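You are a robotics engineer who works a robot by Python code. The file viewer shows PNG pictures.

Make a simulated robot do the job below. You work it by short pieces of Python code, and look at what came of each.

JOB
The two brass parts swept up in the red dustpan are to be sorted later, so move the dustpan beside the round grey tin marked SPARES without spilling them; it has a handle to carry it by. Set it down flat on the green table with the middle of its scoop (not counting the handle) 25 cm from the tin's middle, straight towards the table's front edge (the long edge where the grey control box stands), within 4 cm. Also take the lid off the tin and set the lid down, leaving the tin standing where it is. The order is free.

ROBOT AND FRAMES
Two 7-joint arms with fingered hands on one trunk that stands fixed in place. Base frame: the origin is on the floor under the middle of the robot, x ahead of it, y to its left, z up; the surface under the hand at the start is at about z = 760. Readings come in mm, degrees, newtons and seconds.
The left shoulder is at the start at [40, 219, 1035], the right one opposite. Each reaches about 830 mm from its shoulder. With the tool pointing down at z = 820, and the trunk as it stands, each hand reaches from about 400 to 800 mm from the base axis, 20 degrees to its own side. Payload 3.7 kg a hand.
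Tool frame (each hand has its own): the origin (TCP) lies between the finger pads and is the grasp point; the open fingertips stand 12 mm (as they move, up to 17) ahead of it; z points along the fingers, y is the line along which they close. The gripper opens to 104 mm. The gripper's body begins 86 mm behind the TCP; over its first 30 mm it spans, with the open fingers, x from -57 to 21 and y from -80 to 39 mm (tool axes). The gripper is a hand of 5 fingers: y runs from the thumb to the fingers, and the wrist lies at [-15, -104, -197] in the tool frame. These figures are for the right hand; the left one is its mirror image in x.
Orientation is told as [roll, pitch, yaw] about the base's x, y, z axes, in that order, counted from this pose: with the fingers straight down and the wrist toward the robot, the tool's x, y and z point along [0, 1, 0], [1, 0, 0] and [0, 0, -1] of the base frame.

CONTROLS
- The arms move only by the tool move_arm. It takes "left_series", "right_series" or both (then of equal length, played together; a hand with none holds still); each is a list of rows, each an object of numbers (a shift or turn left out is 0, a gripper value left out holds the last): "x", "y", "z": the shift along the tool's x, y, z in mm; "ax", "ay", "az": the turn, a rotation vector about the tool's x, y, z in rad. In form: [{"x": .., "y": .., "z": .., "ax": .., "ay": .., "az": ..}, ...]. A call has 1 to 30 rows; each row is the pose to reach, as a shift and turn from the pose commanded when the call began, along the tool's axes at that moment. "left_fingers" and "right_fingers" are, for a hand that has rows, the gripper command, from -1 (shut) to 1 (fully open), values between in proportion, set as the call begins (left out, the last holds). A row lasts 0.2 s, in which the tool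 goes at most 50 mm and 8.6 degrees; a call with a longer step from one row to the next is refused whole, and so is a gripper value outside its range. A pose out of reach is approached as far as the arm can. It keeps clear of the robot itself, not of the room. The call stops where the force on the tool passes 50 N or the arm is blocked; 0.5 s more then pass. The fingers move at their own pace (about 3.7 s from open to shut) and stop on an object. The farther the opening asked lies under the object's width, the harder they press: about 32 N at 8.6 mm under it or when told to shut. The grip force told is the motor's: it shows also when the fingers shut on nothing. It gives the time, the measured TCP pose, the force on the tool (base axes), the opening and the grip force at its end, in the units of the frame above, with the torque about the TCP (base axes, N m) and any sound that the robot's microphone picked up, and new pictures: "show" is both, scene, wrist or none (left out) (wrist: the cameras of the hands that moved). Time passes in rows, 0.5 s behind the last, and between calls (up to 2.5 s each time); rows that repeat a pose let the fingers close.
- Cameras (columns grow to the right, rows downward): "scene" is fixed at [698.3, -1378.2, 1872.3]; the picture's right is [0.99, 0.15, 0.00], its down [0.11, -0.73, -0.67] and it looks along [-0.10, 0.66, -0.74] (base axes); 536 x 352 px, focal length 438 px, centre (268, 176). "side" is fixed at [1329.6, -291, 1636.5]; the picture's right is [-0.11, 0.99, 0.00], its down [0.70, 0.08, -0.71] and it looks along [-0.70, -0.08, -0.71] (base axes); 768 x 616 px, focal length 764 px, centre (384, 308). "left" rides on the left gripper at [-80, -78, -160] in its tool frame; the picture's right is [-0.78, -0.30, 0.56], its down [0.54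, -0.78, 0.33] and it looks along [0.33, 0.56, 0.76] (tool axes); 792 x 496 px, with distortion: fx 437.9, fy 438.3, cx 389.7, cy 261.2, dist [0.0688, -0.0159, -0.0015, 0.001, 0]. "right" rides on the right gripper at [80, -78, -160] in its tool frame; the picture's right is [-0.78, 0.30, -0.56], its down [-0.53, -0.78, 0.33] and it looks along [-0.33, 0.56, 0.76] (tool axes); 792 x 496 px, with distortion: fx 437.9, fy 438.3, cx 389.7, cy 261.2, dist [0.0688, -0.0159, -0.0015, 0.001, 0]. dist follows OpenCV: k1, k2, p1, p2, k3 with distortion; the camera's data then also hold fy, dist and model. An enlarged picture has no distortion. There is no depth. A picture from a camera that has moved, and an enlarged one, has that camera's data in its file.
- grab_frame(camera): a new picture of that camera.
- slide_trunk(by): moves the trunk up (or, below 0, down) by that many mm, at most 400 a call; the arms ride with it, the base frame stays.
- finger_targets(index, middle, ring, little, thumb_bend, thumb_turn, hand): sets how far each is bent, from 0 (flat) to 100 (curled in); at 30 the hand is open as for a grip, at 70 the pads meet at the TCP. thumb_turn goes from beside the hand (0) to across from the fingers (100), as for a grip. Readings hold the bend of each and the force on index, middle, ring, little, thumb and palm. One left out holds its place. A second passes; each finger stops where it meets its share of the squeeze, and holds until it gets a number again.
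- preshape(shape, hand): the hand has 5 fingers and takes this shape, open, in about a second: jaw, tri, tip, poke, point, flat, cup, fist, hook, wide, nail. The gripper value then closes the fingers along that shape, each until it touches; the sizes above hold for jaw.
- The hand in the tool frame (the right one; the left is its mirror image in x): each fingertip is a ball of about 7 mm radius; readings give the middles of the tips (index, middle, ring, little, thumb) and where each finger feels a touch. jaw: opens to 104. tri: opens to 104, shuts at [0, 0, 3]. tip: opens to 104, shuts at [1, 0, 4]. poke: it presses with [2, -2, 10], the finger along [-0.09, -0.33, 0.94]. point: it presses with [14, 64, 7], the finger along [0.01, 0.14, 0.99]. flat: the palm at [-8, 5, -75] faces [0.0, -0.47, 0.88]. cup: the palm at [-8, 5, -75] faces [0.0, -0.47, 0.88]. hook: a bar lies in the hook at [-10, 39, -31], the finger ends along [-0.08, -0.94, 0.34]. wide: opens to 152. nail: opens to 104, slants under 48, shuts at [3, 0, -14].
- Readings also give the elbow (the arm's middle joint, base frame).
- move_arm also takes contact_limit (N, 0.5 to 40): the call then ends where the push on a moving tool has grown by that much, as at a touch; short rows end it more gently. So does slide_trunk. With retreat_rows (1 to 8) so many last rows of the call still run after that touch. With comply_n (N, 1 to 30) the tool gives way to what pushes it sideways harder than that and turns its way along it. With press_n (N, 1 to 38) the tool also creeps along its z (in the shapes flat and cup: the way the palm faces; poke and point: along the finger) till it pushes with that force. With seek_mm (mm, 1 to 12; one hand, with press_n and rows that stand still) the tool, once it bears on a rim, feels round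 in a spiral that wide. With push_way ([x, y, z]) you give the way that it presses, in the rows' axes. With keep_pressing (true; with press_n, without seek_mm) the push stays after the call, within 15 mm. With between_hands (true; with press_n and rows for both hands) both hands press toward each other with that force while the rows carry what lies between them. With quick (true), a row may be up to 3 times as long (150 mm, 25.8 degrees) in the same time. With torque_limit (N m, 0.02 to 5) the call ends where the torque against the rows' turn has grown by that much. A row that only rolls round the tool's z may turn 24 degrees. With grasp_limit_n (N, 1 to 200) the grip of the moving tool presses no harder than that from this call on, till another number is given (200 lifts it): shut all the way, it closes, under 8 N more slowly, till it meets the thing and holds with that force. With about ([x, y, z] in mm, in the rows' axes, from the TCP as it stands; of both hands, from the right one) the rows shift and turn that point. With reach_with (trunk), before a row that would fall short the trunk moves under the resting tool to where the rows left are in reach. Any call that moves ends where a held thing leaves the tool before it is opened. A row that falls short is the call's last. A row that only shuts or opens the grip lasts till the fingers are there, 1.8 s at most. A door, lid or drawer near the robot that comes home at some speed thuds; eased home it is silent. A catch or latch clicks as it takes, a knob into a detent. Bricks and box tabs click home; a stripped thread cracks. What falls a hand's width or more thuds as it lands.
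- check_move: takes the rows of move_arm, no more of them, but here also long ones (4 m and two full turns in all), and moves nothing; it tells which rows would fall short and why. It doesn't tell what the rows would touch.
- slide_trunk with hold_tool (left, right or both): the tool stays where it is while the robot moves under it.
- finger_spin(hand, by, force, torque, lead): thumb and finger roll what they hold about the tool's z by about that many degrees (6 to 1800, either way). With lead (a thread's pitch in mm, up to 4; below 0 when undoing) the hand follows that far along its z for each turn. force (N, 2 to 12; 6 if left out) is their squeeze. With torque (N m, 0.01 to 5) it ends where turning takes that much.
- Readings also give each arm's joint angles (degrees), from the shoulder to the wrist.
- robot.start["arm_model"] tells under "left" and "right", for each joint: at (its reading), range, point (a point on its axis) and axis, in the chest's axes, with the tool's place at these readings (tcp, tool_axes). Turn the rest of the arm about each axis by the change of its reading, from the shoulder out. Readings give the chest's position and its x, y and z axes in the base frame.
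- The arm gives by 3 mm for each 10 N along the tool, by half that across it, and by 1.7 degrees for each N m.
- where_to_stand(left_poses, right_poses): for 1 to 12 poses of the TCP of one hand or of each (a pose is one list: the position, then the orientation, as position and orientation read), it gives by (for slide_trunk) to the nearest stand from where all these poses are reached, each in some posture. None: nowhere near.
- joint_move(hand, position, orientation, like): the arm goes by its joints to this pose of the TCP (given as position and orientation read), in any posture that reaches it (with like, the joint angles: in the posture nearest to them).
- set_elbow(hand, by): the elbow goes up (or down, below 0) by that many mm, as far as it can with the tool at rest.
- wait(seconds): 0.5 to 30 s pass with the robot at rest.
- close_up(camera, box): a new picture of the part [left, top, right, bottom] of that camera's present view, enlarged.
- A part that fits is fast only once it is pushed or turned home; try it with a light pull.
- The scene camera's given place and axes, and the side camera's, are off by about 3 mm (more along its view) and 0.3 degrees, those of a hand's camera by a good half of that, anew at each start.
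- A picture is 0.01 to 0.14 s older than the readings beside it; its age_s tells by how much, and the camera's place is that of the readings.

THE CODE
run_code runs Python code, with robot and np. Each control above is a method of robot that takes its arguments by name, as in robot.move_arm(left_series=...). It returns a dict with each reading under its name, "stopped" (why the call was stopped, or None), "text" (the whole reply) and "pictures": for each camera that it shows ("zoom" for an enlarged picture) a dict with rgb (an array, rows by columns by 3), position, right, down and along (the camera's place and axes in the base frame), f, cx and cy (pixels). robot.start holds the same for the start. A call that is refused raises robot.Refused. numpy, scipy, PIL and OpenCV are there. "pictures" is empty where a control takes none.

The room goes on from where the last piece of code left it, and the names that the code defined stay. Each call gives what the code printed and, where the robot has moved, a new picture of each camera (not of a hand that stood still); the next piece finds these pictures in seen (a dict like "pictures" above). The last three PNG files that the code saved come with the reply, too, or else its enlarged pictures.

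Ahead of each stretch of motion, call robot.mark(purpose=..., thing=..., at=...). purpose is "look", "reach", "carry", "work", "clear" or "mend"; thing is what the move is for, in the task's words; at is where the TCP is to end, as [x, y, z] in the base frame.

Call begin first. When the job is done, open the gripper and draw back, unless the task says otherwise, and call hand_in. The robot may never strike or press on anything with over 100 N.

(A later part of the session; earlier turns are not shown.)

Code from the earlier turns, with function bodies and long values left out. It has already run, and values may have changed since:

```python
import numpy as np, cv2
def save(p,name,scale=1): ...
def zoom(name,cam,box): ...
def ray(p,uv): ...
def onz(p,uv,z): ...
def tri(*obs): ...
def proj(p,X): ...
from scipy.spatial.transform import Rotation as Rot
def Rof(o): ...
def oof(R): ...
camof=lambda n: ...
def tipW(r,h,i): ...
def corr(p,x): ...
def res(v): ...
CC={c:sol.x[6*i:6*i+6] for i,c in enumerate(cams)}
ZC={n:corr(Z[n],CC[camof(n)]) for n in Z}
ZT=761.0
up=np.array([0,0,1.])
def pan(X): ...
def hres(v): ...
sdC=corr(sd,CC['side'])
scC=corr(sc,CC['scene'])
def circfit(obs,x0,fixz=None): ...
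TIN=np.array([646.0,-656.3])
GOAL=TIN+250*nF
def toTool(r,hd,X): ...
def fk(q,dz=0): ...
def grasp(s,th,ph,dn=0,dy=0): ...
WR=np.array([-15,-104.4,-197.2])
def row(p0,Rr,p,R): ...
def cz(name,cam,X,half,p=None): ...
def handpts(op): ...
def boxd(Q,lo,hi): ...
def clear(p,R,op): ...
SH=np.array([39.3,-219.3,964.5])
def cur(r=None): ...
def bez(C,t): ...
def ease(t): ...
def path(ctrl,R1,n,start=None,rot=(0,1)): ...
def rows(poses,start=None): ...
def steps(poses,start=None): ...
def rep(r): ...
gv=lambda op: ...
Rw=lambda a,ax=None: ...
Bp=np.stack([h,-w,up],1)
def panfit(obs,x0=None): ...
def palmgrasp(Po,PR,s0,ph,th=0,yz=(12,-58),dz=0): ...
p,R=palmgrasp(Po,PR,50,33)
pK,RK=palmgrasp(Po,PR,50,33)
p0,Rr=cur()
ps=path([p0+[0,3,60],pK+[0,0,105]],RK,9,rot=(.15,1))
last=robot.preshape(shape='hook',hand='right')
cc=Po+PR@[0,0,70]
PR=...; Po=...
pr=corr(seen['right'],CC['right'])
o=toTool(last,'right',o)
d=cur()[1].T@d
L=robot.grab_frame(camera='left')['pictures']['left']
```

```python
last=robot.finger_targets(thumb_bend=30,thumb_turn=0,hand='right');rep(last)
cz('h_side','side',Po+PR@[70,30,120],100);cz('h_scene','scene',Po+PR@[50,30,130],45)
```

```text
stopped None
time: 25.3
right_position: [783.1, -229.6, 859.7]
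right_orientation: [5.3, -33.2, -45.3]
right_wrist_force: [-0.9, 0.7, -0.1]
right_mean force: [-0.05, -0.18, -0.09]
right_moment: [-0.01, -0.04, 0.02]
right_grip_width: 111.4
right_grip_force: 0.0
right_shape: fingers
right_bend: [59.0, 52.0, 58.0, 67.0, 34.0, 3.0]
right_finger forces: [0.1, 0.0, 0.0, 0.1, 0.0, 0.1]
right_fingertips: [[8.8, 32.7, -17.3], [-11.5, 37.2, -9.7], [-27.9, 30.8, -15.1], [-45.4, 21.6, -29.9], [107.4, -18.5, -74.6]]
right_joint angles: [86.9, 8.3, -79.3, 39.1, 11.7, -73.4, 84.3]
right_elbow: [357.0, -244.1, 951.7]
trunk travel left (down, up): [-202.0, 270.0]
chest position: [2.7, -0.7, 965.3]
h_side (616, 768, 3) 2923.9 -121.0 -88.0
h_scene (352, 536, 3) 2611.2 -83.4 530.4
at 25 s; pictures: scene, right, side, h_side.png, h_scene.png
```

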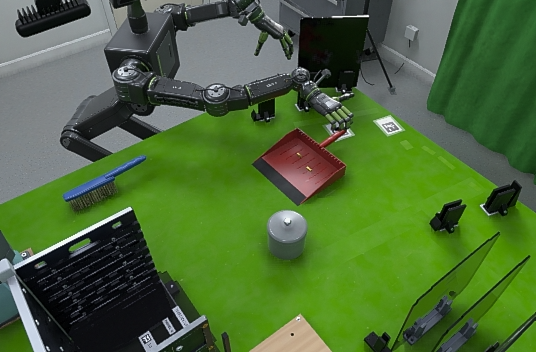

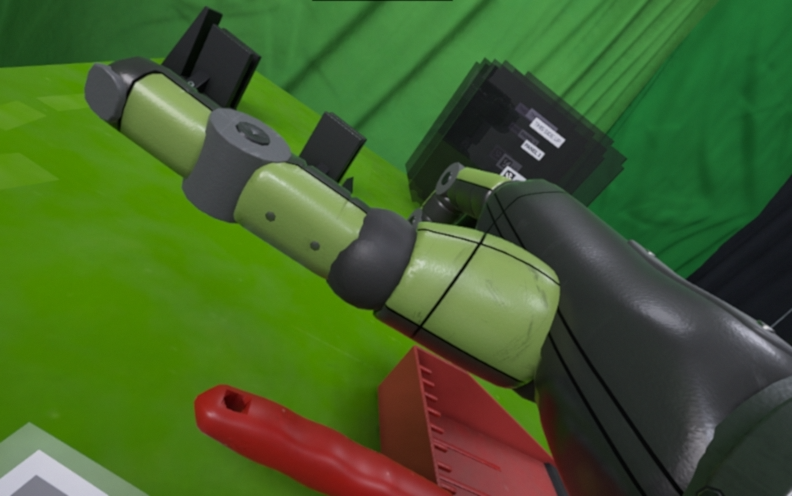

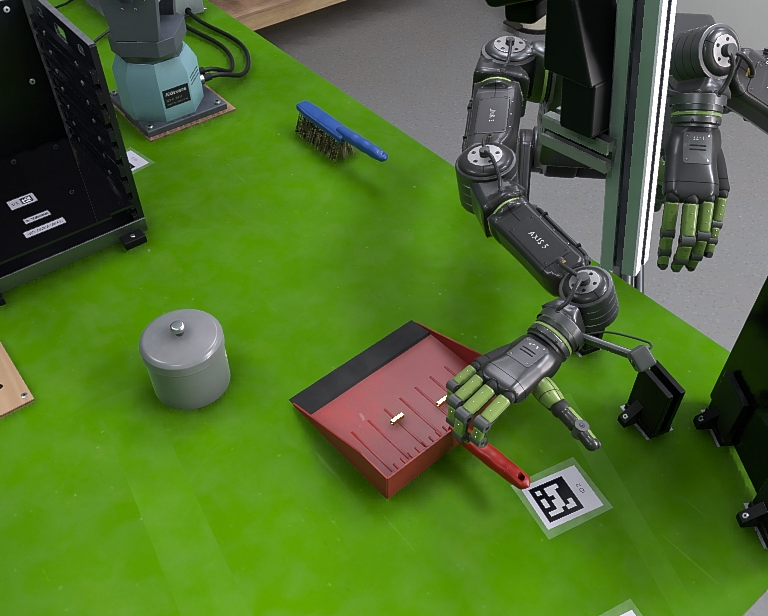

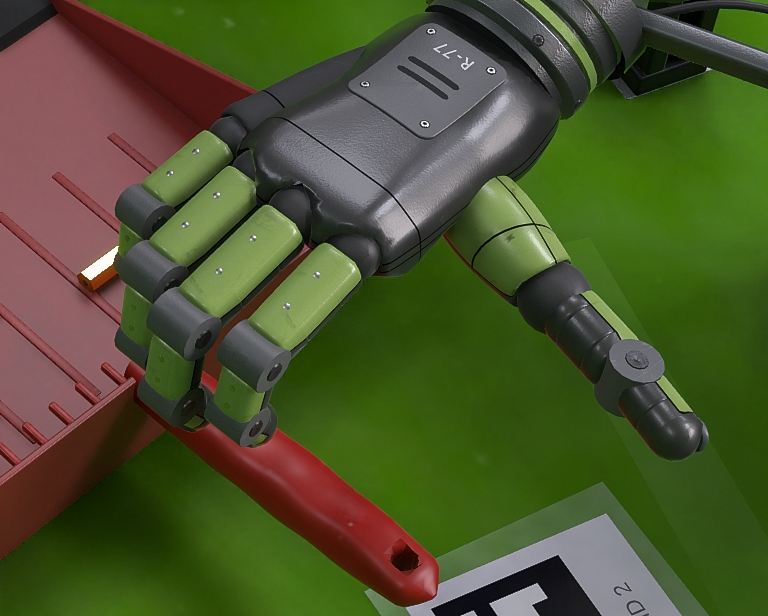

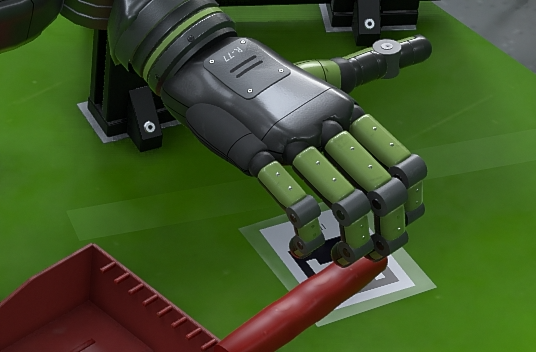

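```python
Po=np.array([719.0,-268.6,ZT]);PR=Bp@Rot.from_euler('z',8.75,degrees=True).as_matrix()
pK,RK=palmgrasp(Po,PR,52,31,yz=(12,-56.5));print(pK,oof(RK),np.linalg.norm(pK+RK@WR-SH))
robot.mark(purpose='reach',thing='dustpan handle',at=[float(v) for v in pK])
ww=-PR[:,1]
last=robot.move_arm(right_series=rows(path([pK+[0,0,35]+8*ww,pK+[0,0,8]+6*ww,pK],RK,10)),contact_limit=5);rep(last)
for i in range(5): print(i,PR.T@(tipW(last,'right',i)-Po))
cz('h_side','side',Po+PR@[50,0,50],100);cz('h_scene','scene',Po+PR@[30,10,50],45)
```

```text
[ 782.01 -226.98  754.07] [  5.33 -30.89 -44.87] 601.570622357354
stopped None
time: 30.3
right_position: [783.6, -228.2, 754.1]
right_orientation: [5.3, -31.0, -44.8]
right_wrist_force: [0.3, 0.3, -0.5]
right_moment: [-0.02, 0.0, -0.06]
right_grip_width: 117.6
right_grip_force: 0.1
right_shape: fingers
right_bend: [59.0, 52.0, 58.0, 67.0, 33.0, 1.0]
right_finger forces: [0.0, 0.0, 0.0, 0.1, 0.0, 0.0]
right_fingertips: [[8.8, 32.7, -17.3], [-11.5, 37.2, -9.7], [-27.9, 30.8, -15.1], [-45.4, 21.6, -29.9], [108.6, -28.6, -80.2]]
right_joint angles: [78.0, 4.6, -79.4, 30.5, 7.0, -65.4, 91.1]
right_elbow: [353.7, -225.5, 902.3]
right joints allow a turn about the tool's z of: [0.0, -70.0]
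trunk travel left (down, up): [-202.0, 270.0]
chest position: [2.7, -0.6, 965.3]
0 [ 79.58 -39.87  25.4 ]
1 [ 59.68 -47.67  19.63]
2 [ 43.22 -39.41  19.64]
3 [ 25.13 -23.91  26.15]
4 [177.22  45.22  55.42]
h_side (616, 768, 3) 2934.5 3.8 -229.6
h_scene (352, 536, 3) 2611.2 -65.5 393.4
at 30 s; pictures: scene, right, side, h_side.png, h_scene.png
```

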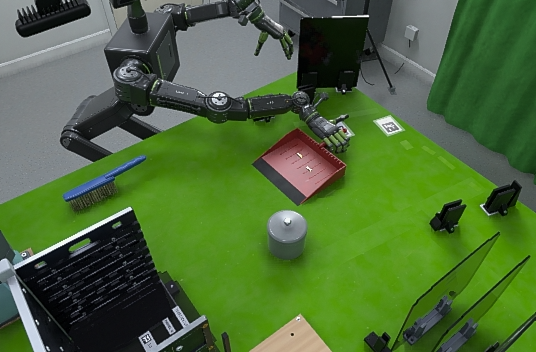

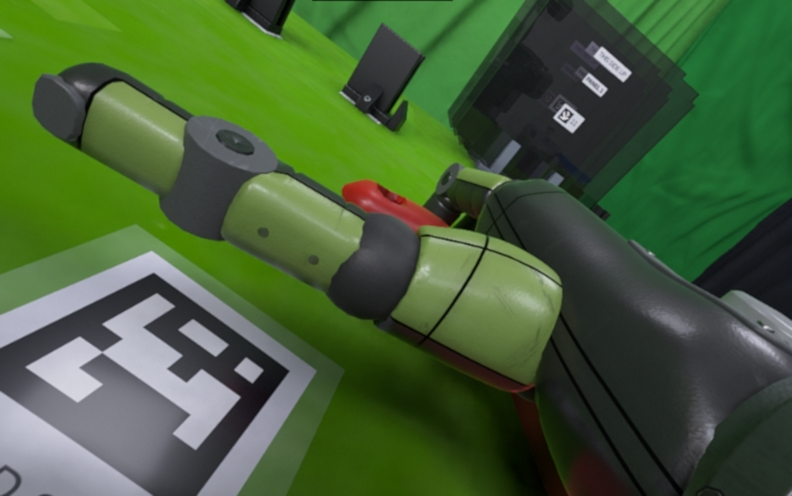

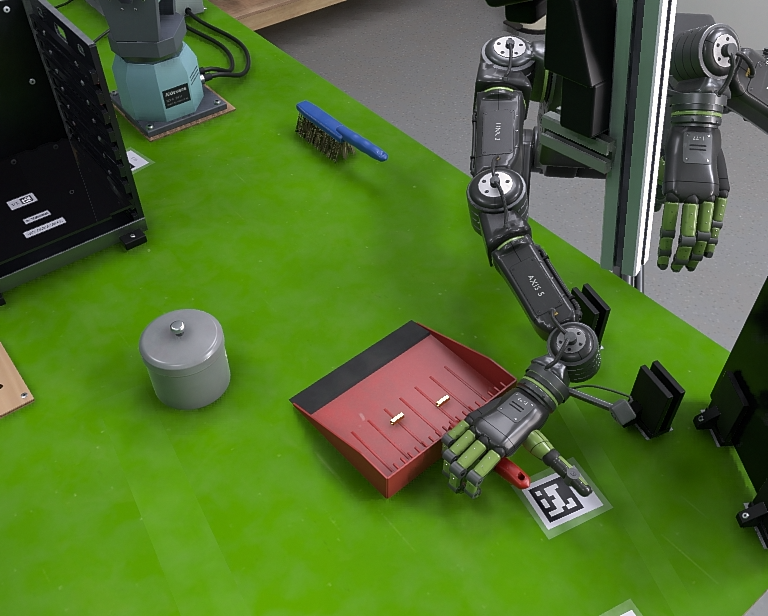

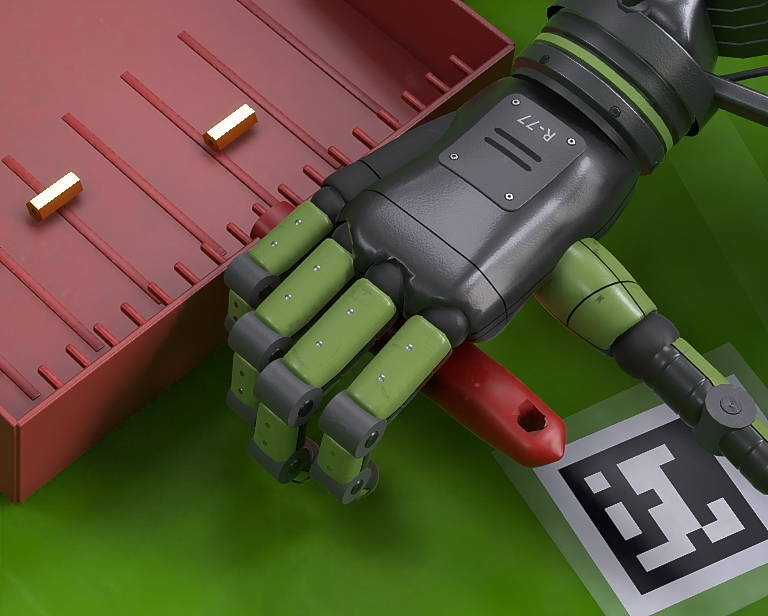

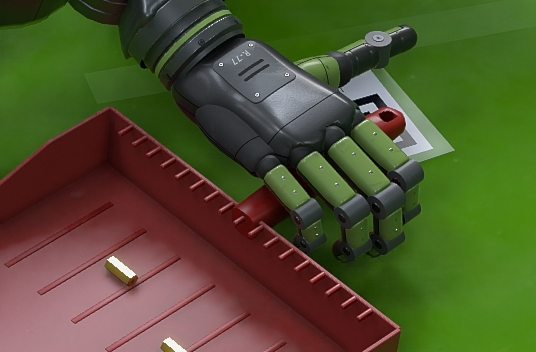

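```python
last=robot.finger_targets(index=100,middle=100,ring=100,little=100,hand='right');rep(last)
for i in range(5): print(i,PR.T@(tipW(last,'right',i)-Po))
cc=Po+PR@[-70,0,30]
cz('h_side','side',Po+PR@[50,0,50],100);cz('g_side','side',cc,165);cz('g_scene','scene',cc,80)
```

```text
stopped None
time: 31.5
right_position: [783.6, -228.7, 753.9]
right_orientation: [5.3, -31.0, -44.7]
right_wrist_force: [0.2, -0.6, -1.0]
right_mean force: [0.48, -0.22, 0.99]
right_moment: [-0.01, -0.02, 0.03]
right_grip_width: 100.4
right_grip_force: 1.2
right_shape: fingers
right_bend: [84.0, 81.0, 83.0, 85.0, 33.0, 2.0]
right_finger forces: [0.0, 0.0, 0.0, 1.6, 0.0, 0.1]
right_fingertips: [[6.1, 0.1, -33.4], [-10.3, -0.4, -26.0], [-25.9, -2.7, -34.4], [-41.9, -3.7, -45.0], [108.6, -28.6, -80.2]]
right_touch: [-, -, -, [-43.5, 0.5, -47.9], -]
right_joint angles: [78.1, 4.6, -79.3, 30.5, 7.2, -65.3, 90.9]
right_elbow: [351.9, -224.7, 904.9]
trunk travel left (down, up): [-202.0, 270.0]
chest position: [2.7, -0.7, 965.2]
0 [76.69 -3.97 21.94]
1 [60.87 -7.41 14.07]
2 [44.83 -1.14 18.82]
3 [28.18  5.14 26.08]
4 [176.73  45.07  55.22]
h_side (616, 768, 3) 2934.5 3.8 -229.6
g_side (616, 768, 3) 1776.4 302.6 88.3
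g_scene (352, 536, 3) 1456.0 145.1 235.8
at 32 s; pictures: scene, right, side, h_side.png, g_side.png, g_scene.png
```

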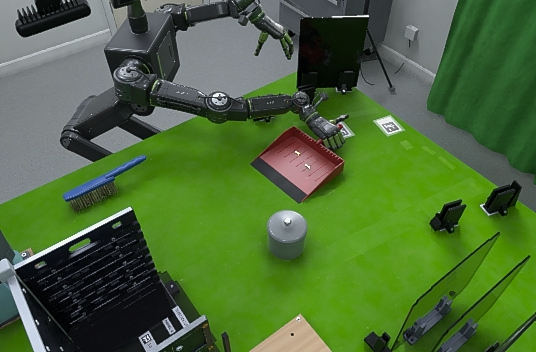

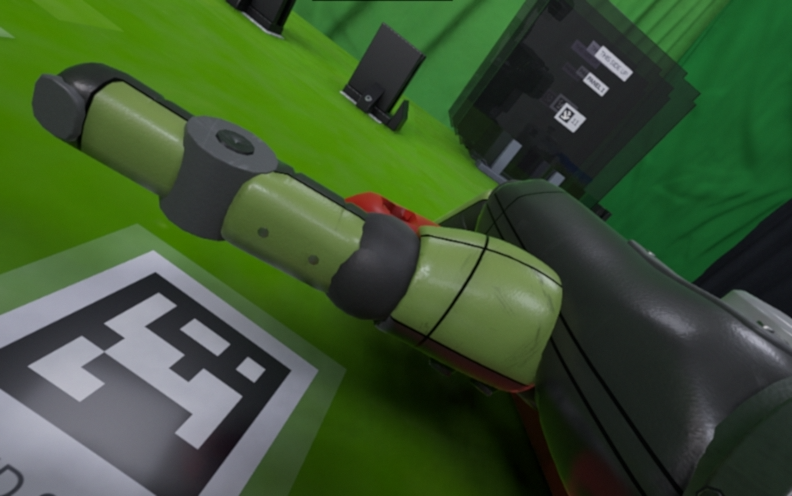

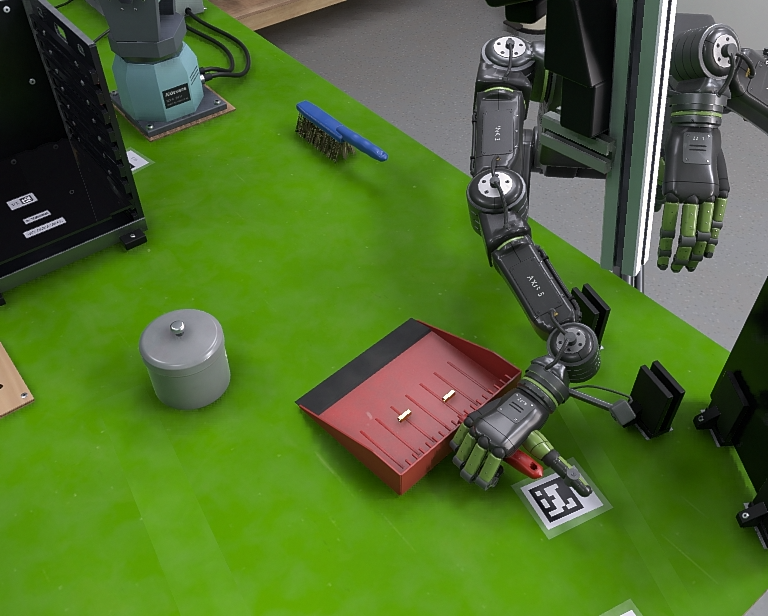

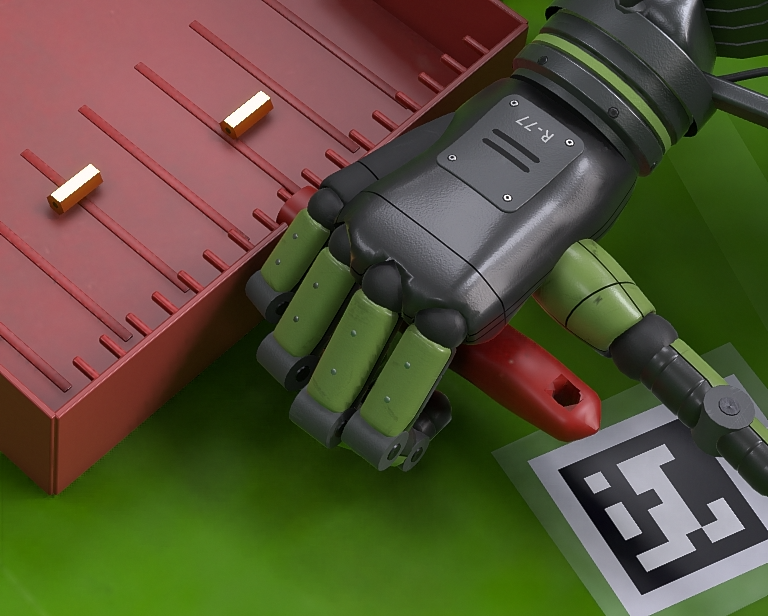

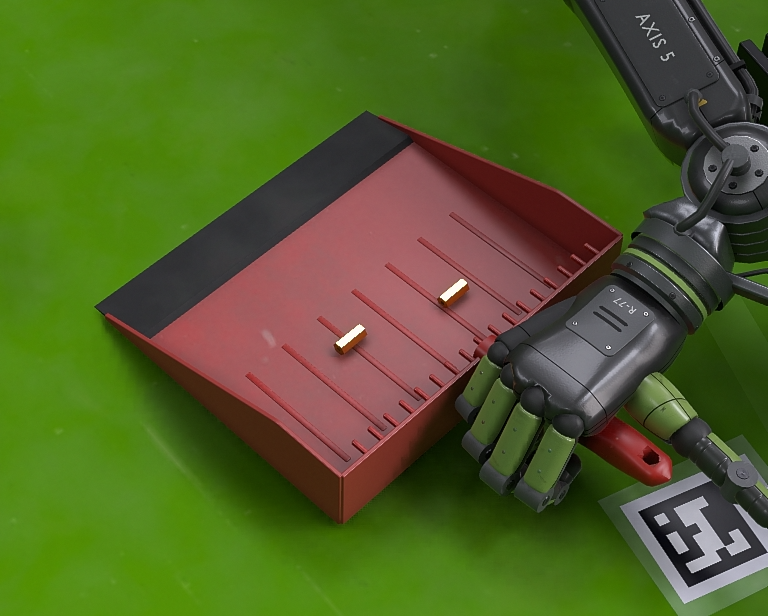

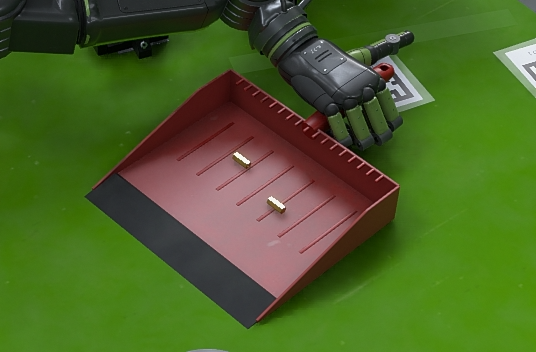

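```python
last=robot.wait(seconds=0.5);rep(last)
cz('h_side','side',Po+PR@[50,0,50],100);cz('g_side','side',cc,165);cz('g_scene','scene',cc,80)
```

```text
stopped None
time: 32.3
right_position: [784.4, -228.0, 754.0]
right_orientation: [5.5, -31.2, -44.9]
right_wrist_force: [-0.8, -0.3, -1.0]
right_mean force: [0.08, 0.11, -0.5]
right_moment: [-0.05, 0.07, -0.01]
right_grip_width: 92.5
right_grip_force: 28.1
right_shape: fingers
right_bend: [99.0, 97.0, 97.0, 94.0, 33.0, 2.0]
right_finger forces: [3.4, 0.0, 7.7, 19.7, 0.0, 25.6]
right_fingertips: [[5.5, -6.9, -55.8], [-10.3, -9.9, -53.4], [-25.1, -11.4, -57.9], [-37.3, -10.0, -58.3], [108.6, -28.6, -80.2]]
right_touch: [[5.9, -3.4, -59.4], -, [-25.2, -9.2, -62.0], [-36.4, -8.9, -61.0], -]
right_joint angles: [78.0, 4.7, -79.4, 30.6, 7.0, -65.4, 91.2]
right_elbow: [353.6, -223.4, 899.3]
trunk travel left (down, up): [-202.0, 270.0]
chest position: [2.8, -0.7, 965.3]
h_side (616, 768, 3) 2934.5 3.8 -229.6
g_side (616, 768, 3) 1776.4 302.6 88.3
g_scene (352, 536, 3) 1456.0 145.1 235.8
at 32 s; pictures: scene, right, side, h_side.png, g_side.png, g_scene.png
```

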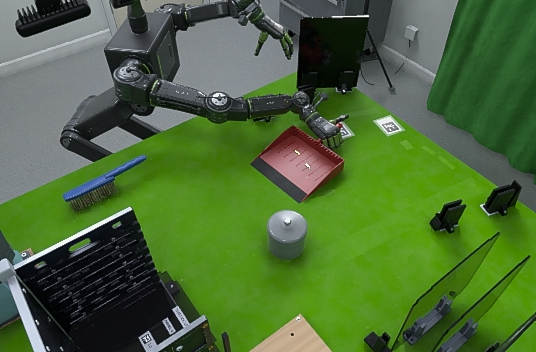

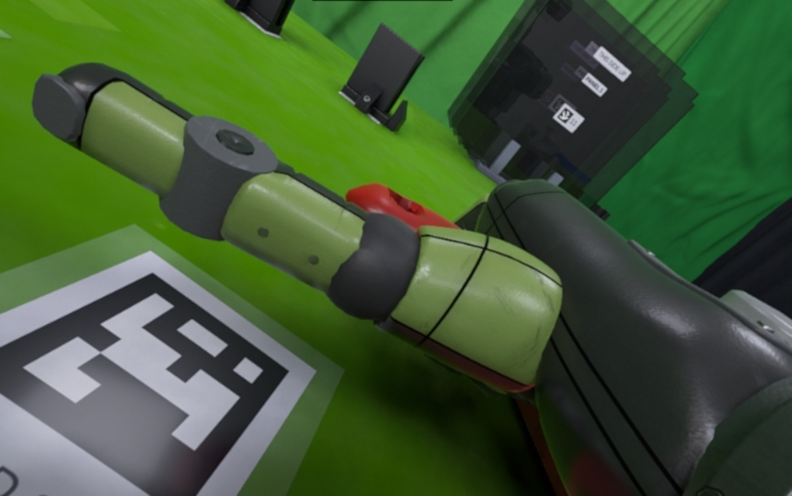

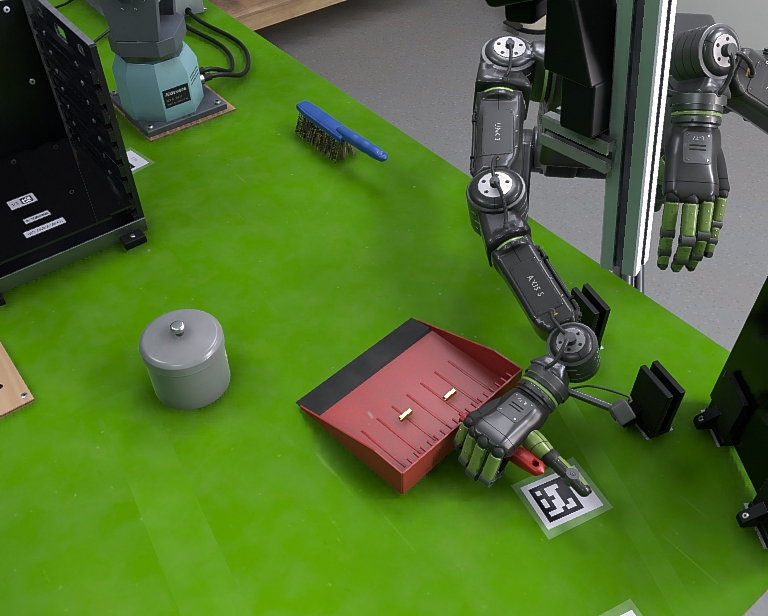

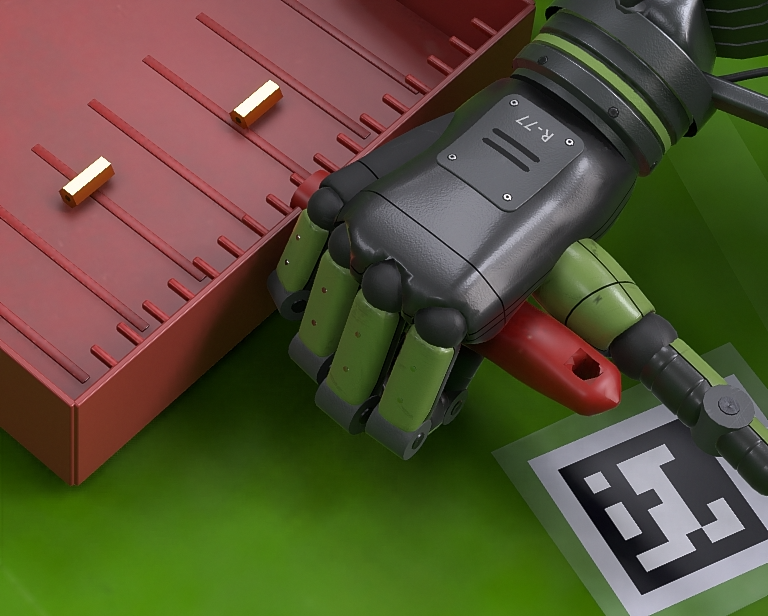

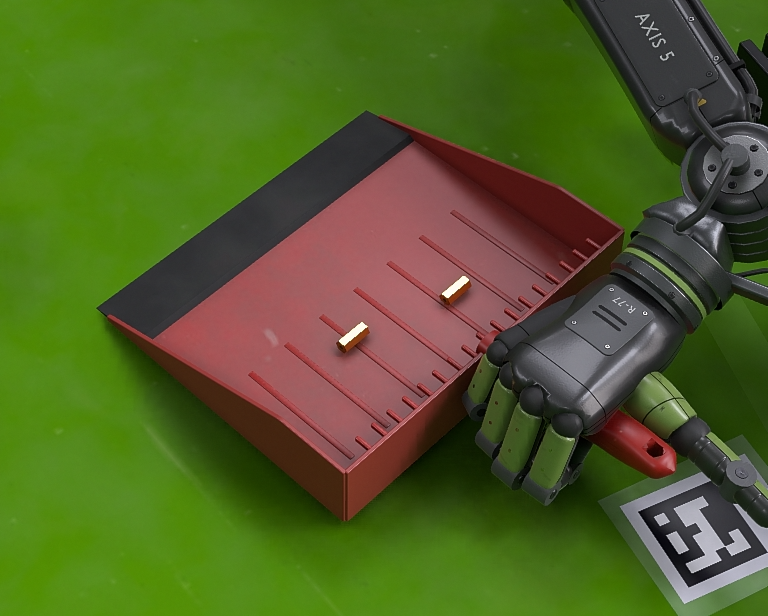

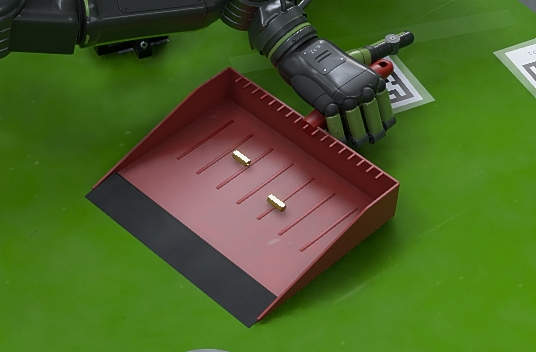

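```python
Po,PR=panfit({'g_side':{'lipA':(365,111),'lipB':(97,311),'backA_top':(624,231),'backB_top':(346,471),'backB_bot':(346,521),'hole':(656,447)},'g_scene':{'lipA':(84,196),'lipB':(250,328),'backA_top':(229,67),'backB_top':(399,182),'backB_bot':(395,215),'hole':(383,63)}})
p0,Rr=cur();hand_in_pan=(PR.T@(p0-Po),PR.T@Rr)
def handfor(Pm,roll,pitch,yaw):
    Rp=Bp@Rot.from_euler('xyz',[roll,pitch,yaw],degrees=True).as_matrix()
    Pq=np.array(Pm,float)-Rp@[-107,0,0]
    return Pq+Rp@hand_in_pan[0],Rp@hand_in_pan[1]
mid=Po+PR@[-107,0,0];u=np.r_[GOAL-mid[:2],0];print(np.linalg.norm(u));u/=np.linalg.norm(u)
pE,RE=handfor(np.r_[GOAL,ZT],0,0,6);print(pE,oof(RE),pE+RE@WR)
p1,R1=handfor(np.r_[mid[:2],ZT+48]+u*15,0,5,13)
ps=path([p0+[-2,-2,25],p1],R1,9);print([round(np.linalg.norm(p+R@WR-SH)) for p,R in ps])
print(robot.check_move(right_series=rows(ps+[(pE+[0,0,40],RE),(pE,RE)]))['text'])
robot.mark(purpose='carry',thing='dustpan',at=[float(v) for v in pE])
last=robot.move_arm(right_series=rows(ps));rep(last)
cc=Po+PR@[-80,0,60]
cz('g_side','side',cc,165);cz('g_scene','scene',cc,84)
```

```text
origin [ 708.71 -255.03  766.44] roll,pitch(+ lip up),yaw [-0.04 -1.43 12.39] res [ 0.5  0.9  0.1 -1.8 -0.9 -1.4 -0.4  0.2  1.1  1.3 -0.3  0.5  1.   0.9
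 -0.3 -0.  -0.  -0.1  0.7 -0.1 -0.9 -0.3 -0.2 -0.1]
corner heights [np.float64(0.0), np.float64(0.2), np.float64(5.4), np.float64(5.5)] middle [ 642.14 -338.76  763.77]
222.09292246317116
[ 623.33 -384.86  746.83] [  3.83 -31.31 -50.42] [ 479.99 -255.64  859.83]
[603, 603, 603, 602, 600, 597, 595, 593, 592]
every row is in reach
right fingertips at the last pose, as now bent (base frame): [[601.0, -357.0, 790.0], [588.0, -366.0, 786.0], [575.0, -374.0, 788.0], [567.0, -382.0, 788.0], [657.0, -266.0, 806.0]]
stopped None
time: 34.3
right_position: [768.8, -235.8, 780.4]
right_orientation: [-1.7, -31.4, -40.5]
right_wrist_force: [-0.7, 0.7, -2.7]
right_moment: [0.21, -0.35, 0.01]
right_grip_width: 92.5
right_grip_force: 45.3
right_shape: fingers
right_bend: [100.0, 100.0, 99.0, 95.0, 34.0, 2.0]
right_finger forces: [5.3, 2.9, 20.2, 19.4, 0.1, 42.4]
right_fingertips: [[5.7, -6.1, -57.8], [-10.1, -6.7, -56.8], [-23.8, -12.1, -60.1], [-35.8, -11.7, -60.9], [107.7, -29.3, -81.0]]
right_touch: [[6.4, -4.1, -61.8], [-11.0, -5.8, -60.5], [-24.9, -10.1, -62.5], [-35.9, -10.0, -62.0], -]
right_joint angles: [80.5, 9.2, -82.1, 40.1, 10.6, -72.5, 84.9]
right_elbow: [352.8, -251.5, 914.0]
right joints allow a turn about the tool's z of: [10.0, -90.0]
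trunk travel left (down, up): [-202.0, 270.0]
chest position: [3.0, -0.9, 966.1]
g_side (616, 768, 3) 1776.4 298.0 141.8
g_scene (352, 536, 3) 1398.8 159.5 259.0
at 34 s; pictures: scene, right, side, g_side.png, g_scene.png
```

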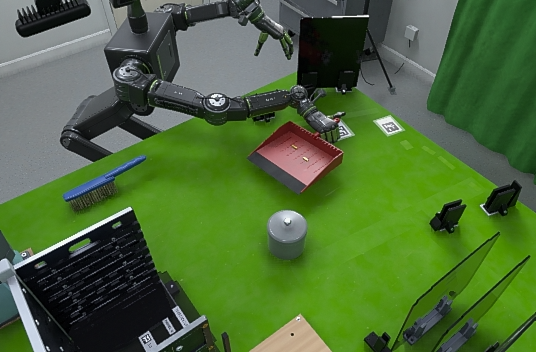

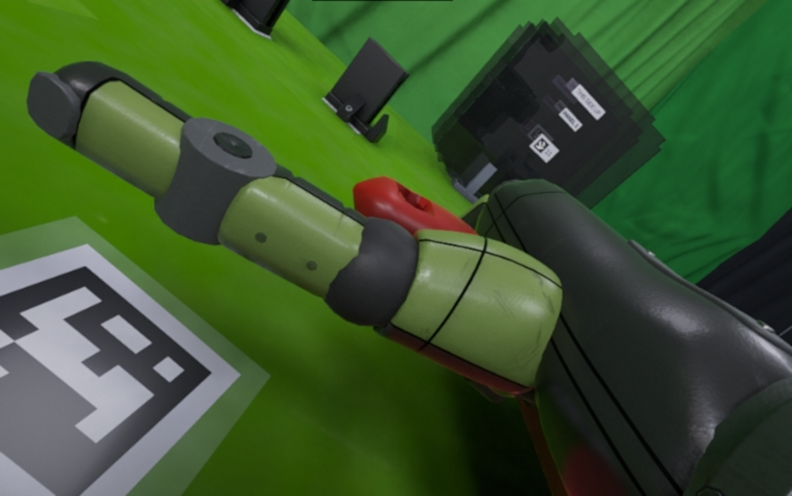

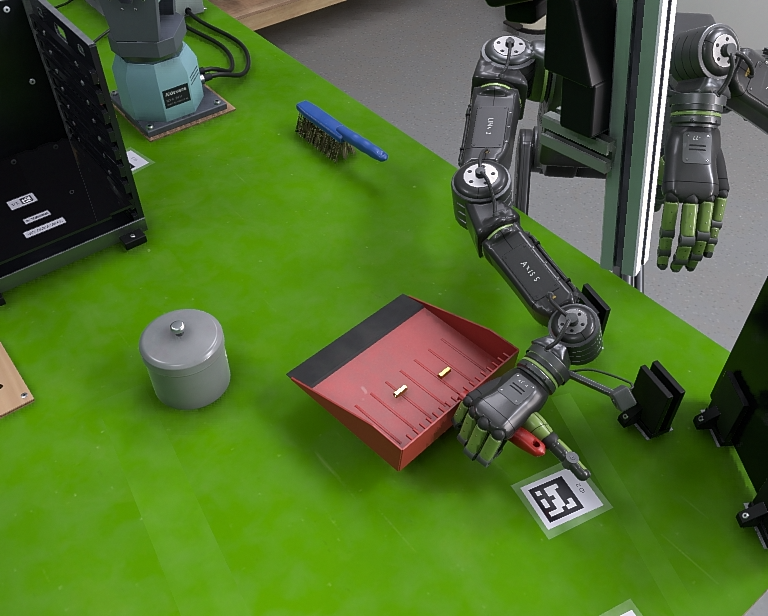

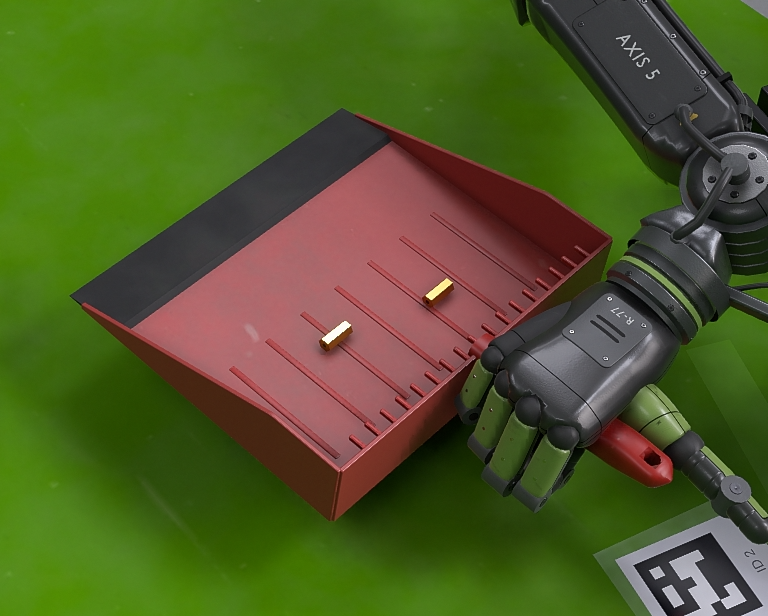

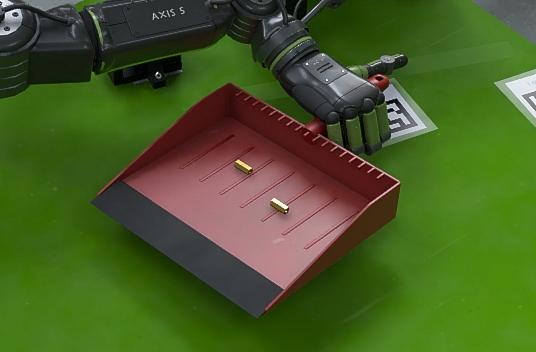

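```python
Po,PR=panfit({'g_side':{'lipA':(342,108),'lipB':(70,296),'backA_top':(612,239),'backB_top':(340,471),'backB_bot':(333,521),'hole':(652,457)},'g_scene':{'lipA':(90,202),'lipB':(256,319),'backA_top':(230,83),'backB_top':(400,182),'backB_bot':(395,217),'hole':(378,78)}})
p0,Rr=cur();hand_in_pan=(PR.T@(p0-Po),PR.T@Rr)
print('brush tip',tri((sdC,(772/2,315/2)),(scC,(434/3,472/3))),'brush head',tri((sdC,(602/2,208/2)),(scC,(194/3,590/3))))
print('rack corner',onz(sdC,(146,240),ZT),onz(sdC,(0,297),ZT),'plate',onz(sdC,(34,400),765))
for yaw in (6,13,20):
    pE,RE=handfor(np.r_[GOAL,ZT],0,0,yaw);W=pE+RE@WR;d=np.linalg.norm(W-SH);a_=(318**2-293.5**2+d*d)/(2*d);rr=np.sqrt(318**2-a_**2);ax=(W-SH)/d;o_=np.cross(ax,up);o_/=np.linalg.norm(o_);dn=np.cross(ax,o_)
    Rp=Bp@Rot.from_euler('z',yaw,degrees=True).as_matrix();Pq=np.r_[GOAL,ZT]+Rp@[107,0,0]
    print(yaw,'wrist',W,Rp.T@(W-Pq))
    for sw in (0,10,20):
        El=SH+ax*a_+rr*(np.cos(np.radians(sw))*o_+np.sin(np.radians(sw))*dn);print('  ',sw,El,Rp.T@(El-Pq))
    print('  tin in pan',Rp.T@(np.r_[TIN,ZT]-Pq))
```

```text
origin [ 697.55 -264.4   798.47] roll,pitch(+ lip up),yaw [-2.98  3.51 13.69] res [-0.   0.4  0.7 -0.2 -0.6 -0.4  0.  -1.  -0.5  1.3  0.3  0.1 -0.2 -0.1
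  0.7 -0.7 -0.7 -0.4  0.3 -0.1 -0.9  1.   0.8 -0. ]
corner heights [np.float64(44.4), np.float64(56.8), np.float64(31.2), np.float64(43.7)] middle [ 633.   -349.48  805.03]
brush tip (array([ 140.68, -427.41,  828.48]), [1.9, 1.9]) brush head (array([ -49.17, -623.08,  820.3 ]), [1.2, 1.2])
rack corner [ 340.74 -833.16  761.  ] [  507.95 -1023.86   761.  ] plate [ 708.86 -872.7   765.  ]
6 wrist [ 484.53 -255.31  868.95] [ 61.8  147.36 107.95]
   0 [ 261.53 -440.92  913.29] [-227.07  174.42  152.29]
   10 [ 254.43 -437.25  878.83] [-229.48  182.04  117.83]
   20 [ 248.05 -427.55  845.41] [-227.11  193.41   84.41]
  tin in pan [-108.42 -250.      0.  ]
13 wrist [ 457.17 -255.19  868.95] [ 61.8  147.36 107.95]
   0 [ 246.59 -454.86  912.86] [-225.1   190.99  151.86]
   10 [ 238.53 -450.86  876.12] [-226.89  199.8   115.12]
   20 [ 231.28 -440.42  840.51] [-223.09  211.94   79.51]
  tin in pan [-138.88 -247.96    0.  ]
20 wrist [ 430.   -258.4   868.95] [ 61.8  147.36 107.95]
   0 [ 229.76 -468.55  912.34] [-221.33  211.37  151.34]
   10 [ 220.75 -464.16  873.7 ] [-222.18  221.36  112.7 ]
   20 [ 212.71 -452.97  836.22] [-216.7   234.01   75.22]
  tin in pan [-168.86 -242.23    0.  ]
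at 34 s; pictures: none, as the robot has not moved
```

```python
pE,RE=handfor(np.r_[GOAL,ZT],0,0,5.7)
p1,R1=handfor(np.r_[GOAL,ZT+17],0,1.5,5.7)
p0,Rr=cur()
ps=path([p0+(p1-p0)*[.4,.4,0]+[0,0,8],p1+[8,8,32],p1],R1,17,rot=(.2,1));print(steps(ps))
robot.mark(purpose='carry',thing='dustpan',at=[float(v) for v in pE])
last=robot.move_arm(right_series=rows(ps));rep(last)
cc=np.r_[GOAL+[25,25],ZT+40]
cz('g_side','side',cc,150);cz('g_scene','scene',cc,88)
```

```text
(np.float64(20.101131171446525), np.float64(1.020769678233766))
stopped None
time: 38.6
right_position: [620.9, -387.5, 757.1]
right_orientation: [0.3, -28.2, -49.5]
right_wrist_force: [-0.8, 0.2, -3.1]
right_moment: [0.18, -0.36, -0.01]
right_grip_width: 91.8
right_grip_force: 47.4
right_shape: fingers
right_bend: [100.0, 100.0, 99.0, 95.0, 36.0, 8.0]
right_finger forces: [6.0, 4.8, 19.4, 19.3, 0.0, 44.7]
right_fingertips: [[4.9, -7.2, -57.9], [-9.6, -8.7, -57.1], [-23.8, -12.1, -60.1], [-35.8, -11.7, -60.9], [106.8, -28.8, -79.3]]
right_touch: [[5.3, -4.3, -61.7], [-10.4, -5.7, -62.2], [-24.5, -9.6, -62.8], [-36.1, -10.3, -62.6], -]
right_joint angles: [73.0, 47.6, -80.4, 91.5, 13.3, -91.0, 93.9]
right_elbow: [258.6, -440.1, 904.0]
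right joints allow a turn about the tool's z of: [110.0, -180.0]
trunk travel left (down, up): [-202.0, 270.0]
chest position: [2.4, -0.9, 964.0]
g_side (616, 768, 3) 1953.3 488.8 327.2
g_scene (352, 536, 3) 1330.5 331.7 166.9
at 39 s; pictures: scene, right, side, g_side.png, g_scene.png
```

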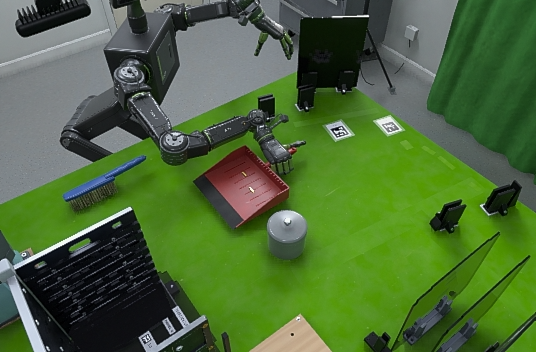

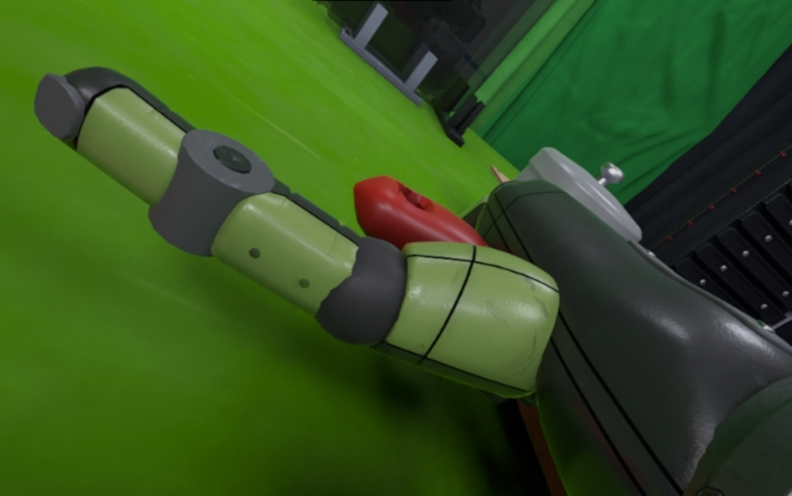

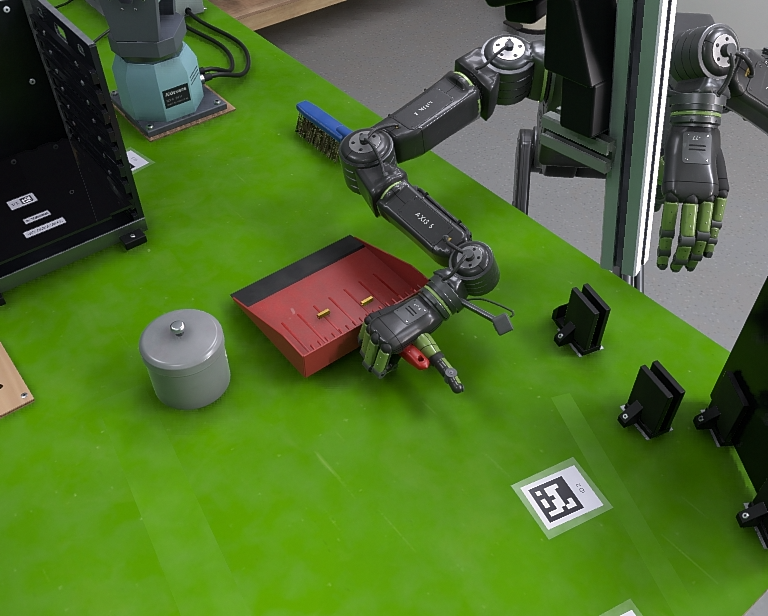

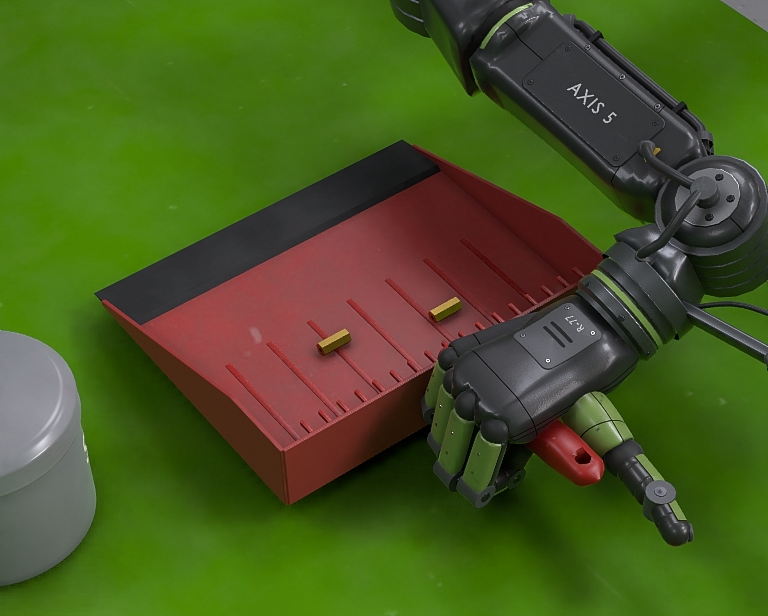

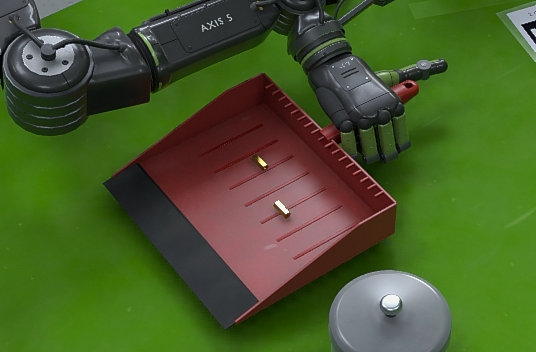

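```python
Po,PR=panfit({'g_side':{'lipA':(403,139),'lipB':(94,293),'backB_top':(284,450),'backB_bot':(287,505),'hole':(583,456)},'g_scene':{'lipA':(103,183),'lipB':(225,329),'backA_top':(263,73),'backB_top':(396,203),'backB_bot':(394,234),'hole':(408,87)}})
p0,Rr=cur();hand_in_pan=(PR.T@(p0-Po),PR.T@Rr)
pE,RE=handfor(np.r_[GOAL,ZT-0.3],0,0,5.7);print(pE,oof(RE))
print('handle in tool',[Rr.T@(Po+PR@[s,0,42+.08*s]-p0) for s in (25,80,128)])
if np.linalg.norm(pE-p0)<25:
    last=robot.move_arm(right_series=rows(path([pE],RE,6)),contact_limit=7);rep(last)
    cz('g_side','side',cc,150);cz('g_scene','scene',cc,88)
```

```text
origin [ 546.87 -404.23  776.19] roll,pitch(+ lip up),yaw [0.06 1.37 5.89] res [-1.3  0.6  0.6 -0.5 -2.  -0.8  1.9  1.1 -0.3  1.4 -0.8 -0.1 -0.7  0.
 -0.3 -0.1 -0.  -0.3 -0.7 -0.5  0.2 -2. ]
corner heights [np.float64(20.4), np.float64(20.2), np.float64(15.3), np.float64(15.1)] middle [ 471.25 -479.88  778.76]
[ 620.14 -386.69  743.19] [  1.86 -28.14 -50.42]
handle in tool [array([-40.8 ,  -3.4 , -72.94]), array([ 14.14,  -5.76, -77.41]), array([ 62.09,  -7.82, -81.31])]
stopped None
time: 40.3
right_position: [619.4, -385.3, 743.9]
right_orientation: [1.6, -28.2, -50.3]
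right_wrist_force: [0.0, -0.3, -1.5]
right_moment: [0.26, -0.2, 0.0]
right_grip_width: 92.7
right_grip_force: 37.6
right_shape: fingers
right_bend: [99.0, 99.0, 98.0, 95.0, 34.0, 3.0]
right_finger forces: [3.6, 2.8, 12.6, 21.0, 0.2, 35.2]
right_fingertips: [[5.6, -5.4, -57.0], [-9.1, -6.8, -57.1], [-24.6, -11.1, -59.3], [-35.8, -11.7, -60.9], [107.4, -28.4, -80.2]]
right_touch: [[4.7, -3.1, -61.2], [-8.4, -4.7, -60.7], [-26.1, -10.0, -62.5], [-36.5, -10.0, -61.9], -]
right_joint angles: [71.2, 47.7, -80.4, 91.4, 12.1, -90.0, 96.1]
right_elbow: [259.9, -438.6, 894.7]
right joints allow a turn about the tool's z of: [110.0, -190.0]
trunk travel left (down, up): [-202.0, 270.0]
chest position: [2.3, -0.9, 964.1]
g_side (616, 768, 3) 1953.3 488.8 327.2
g_scene (352, 536, 3) 1330.5 331.7 166.9
at 40 s; pictures: scene, right, side, g_side.png, g_scene.png
```

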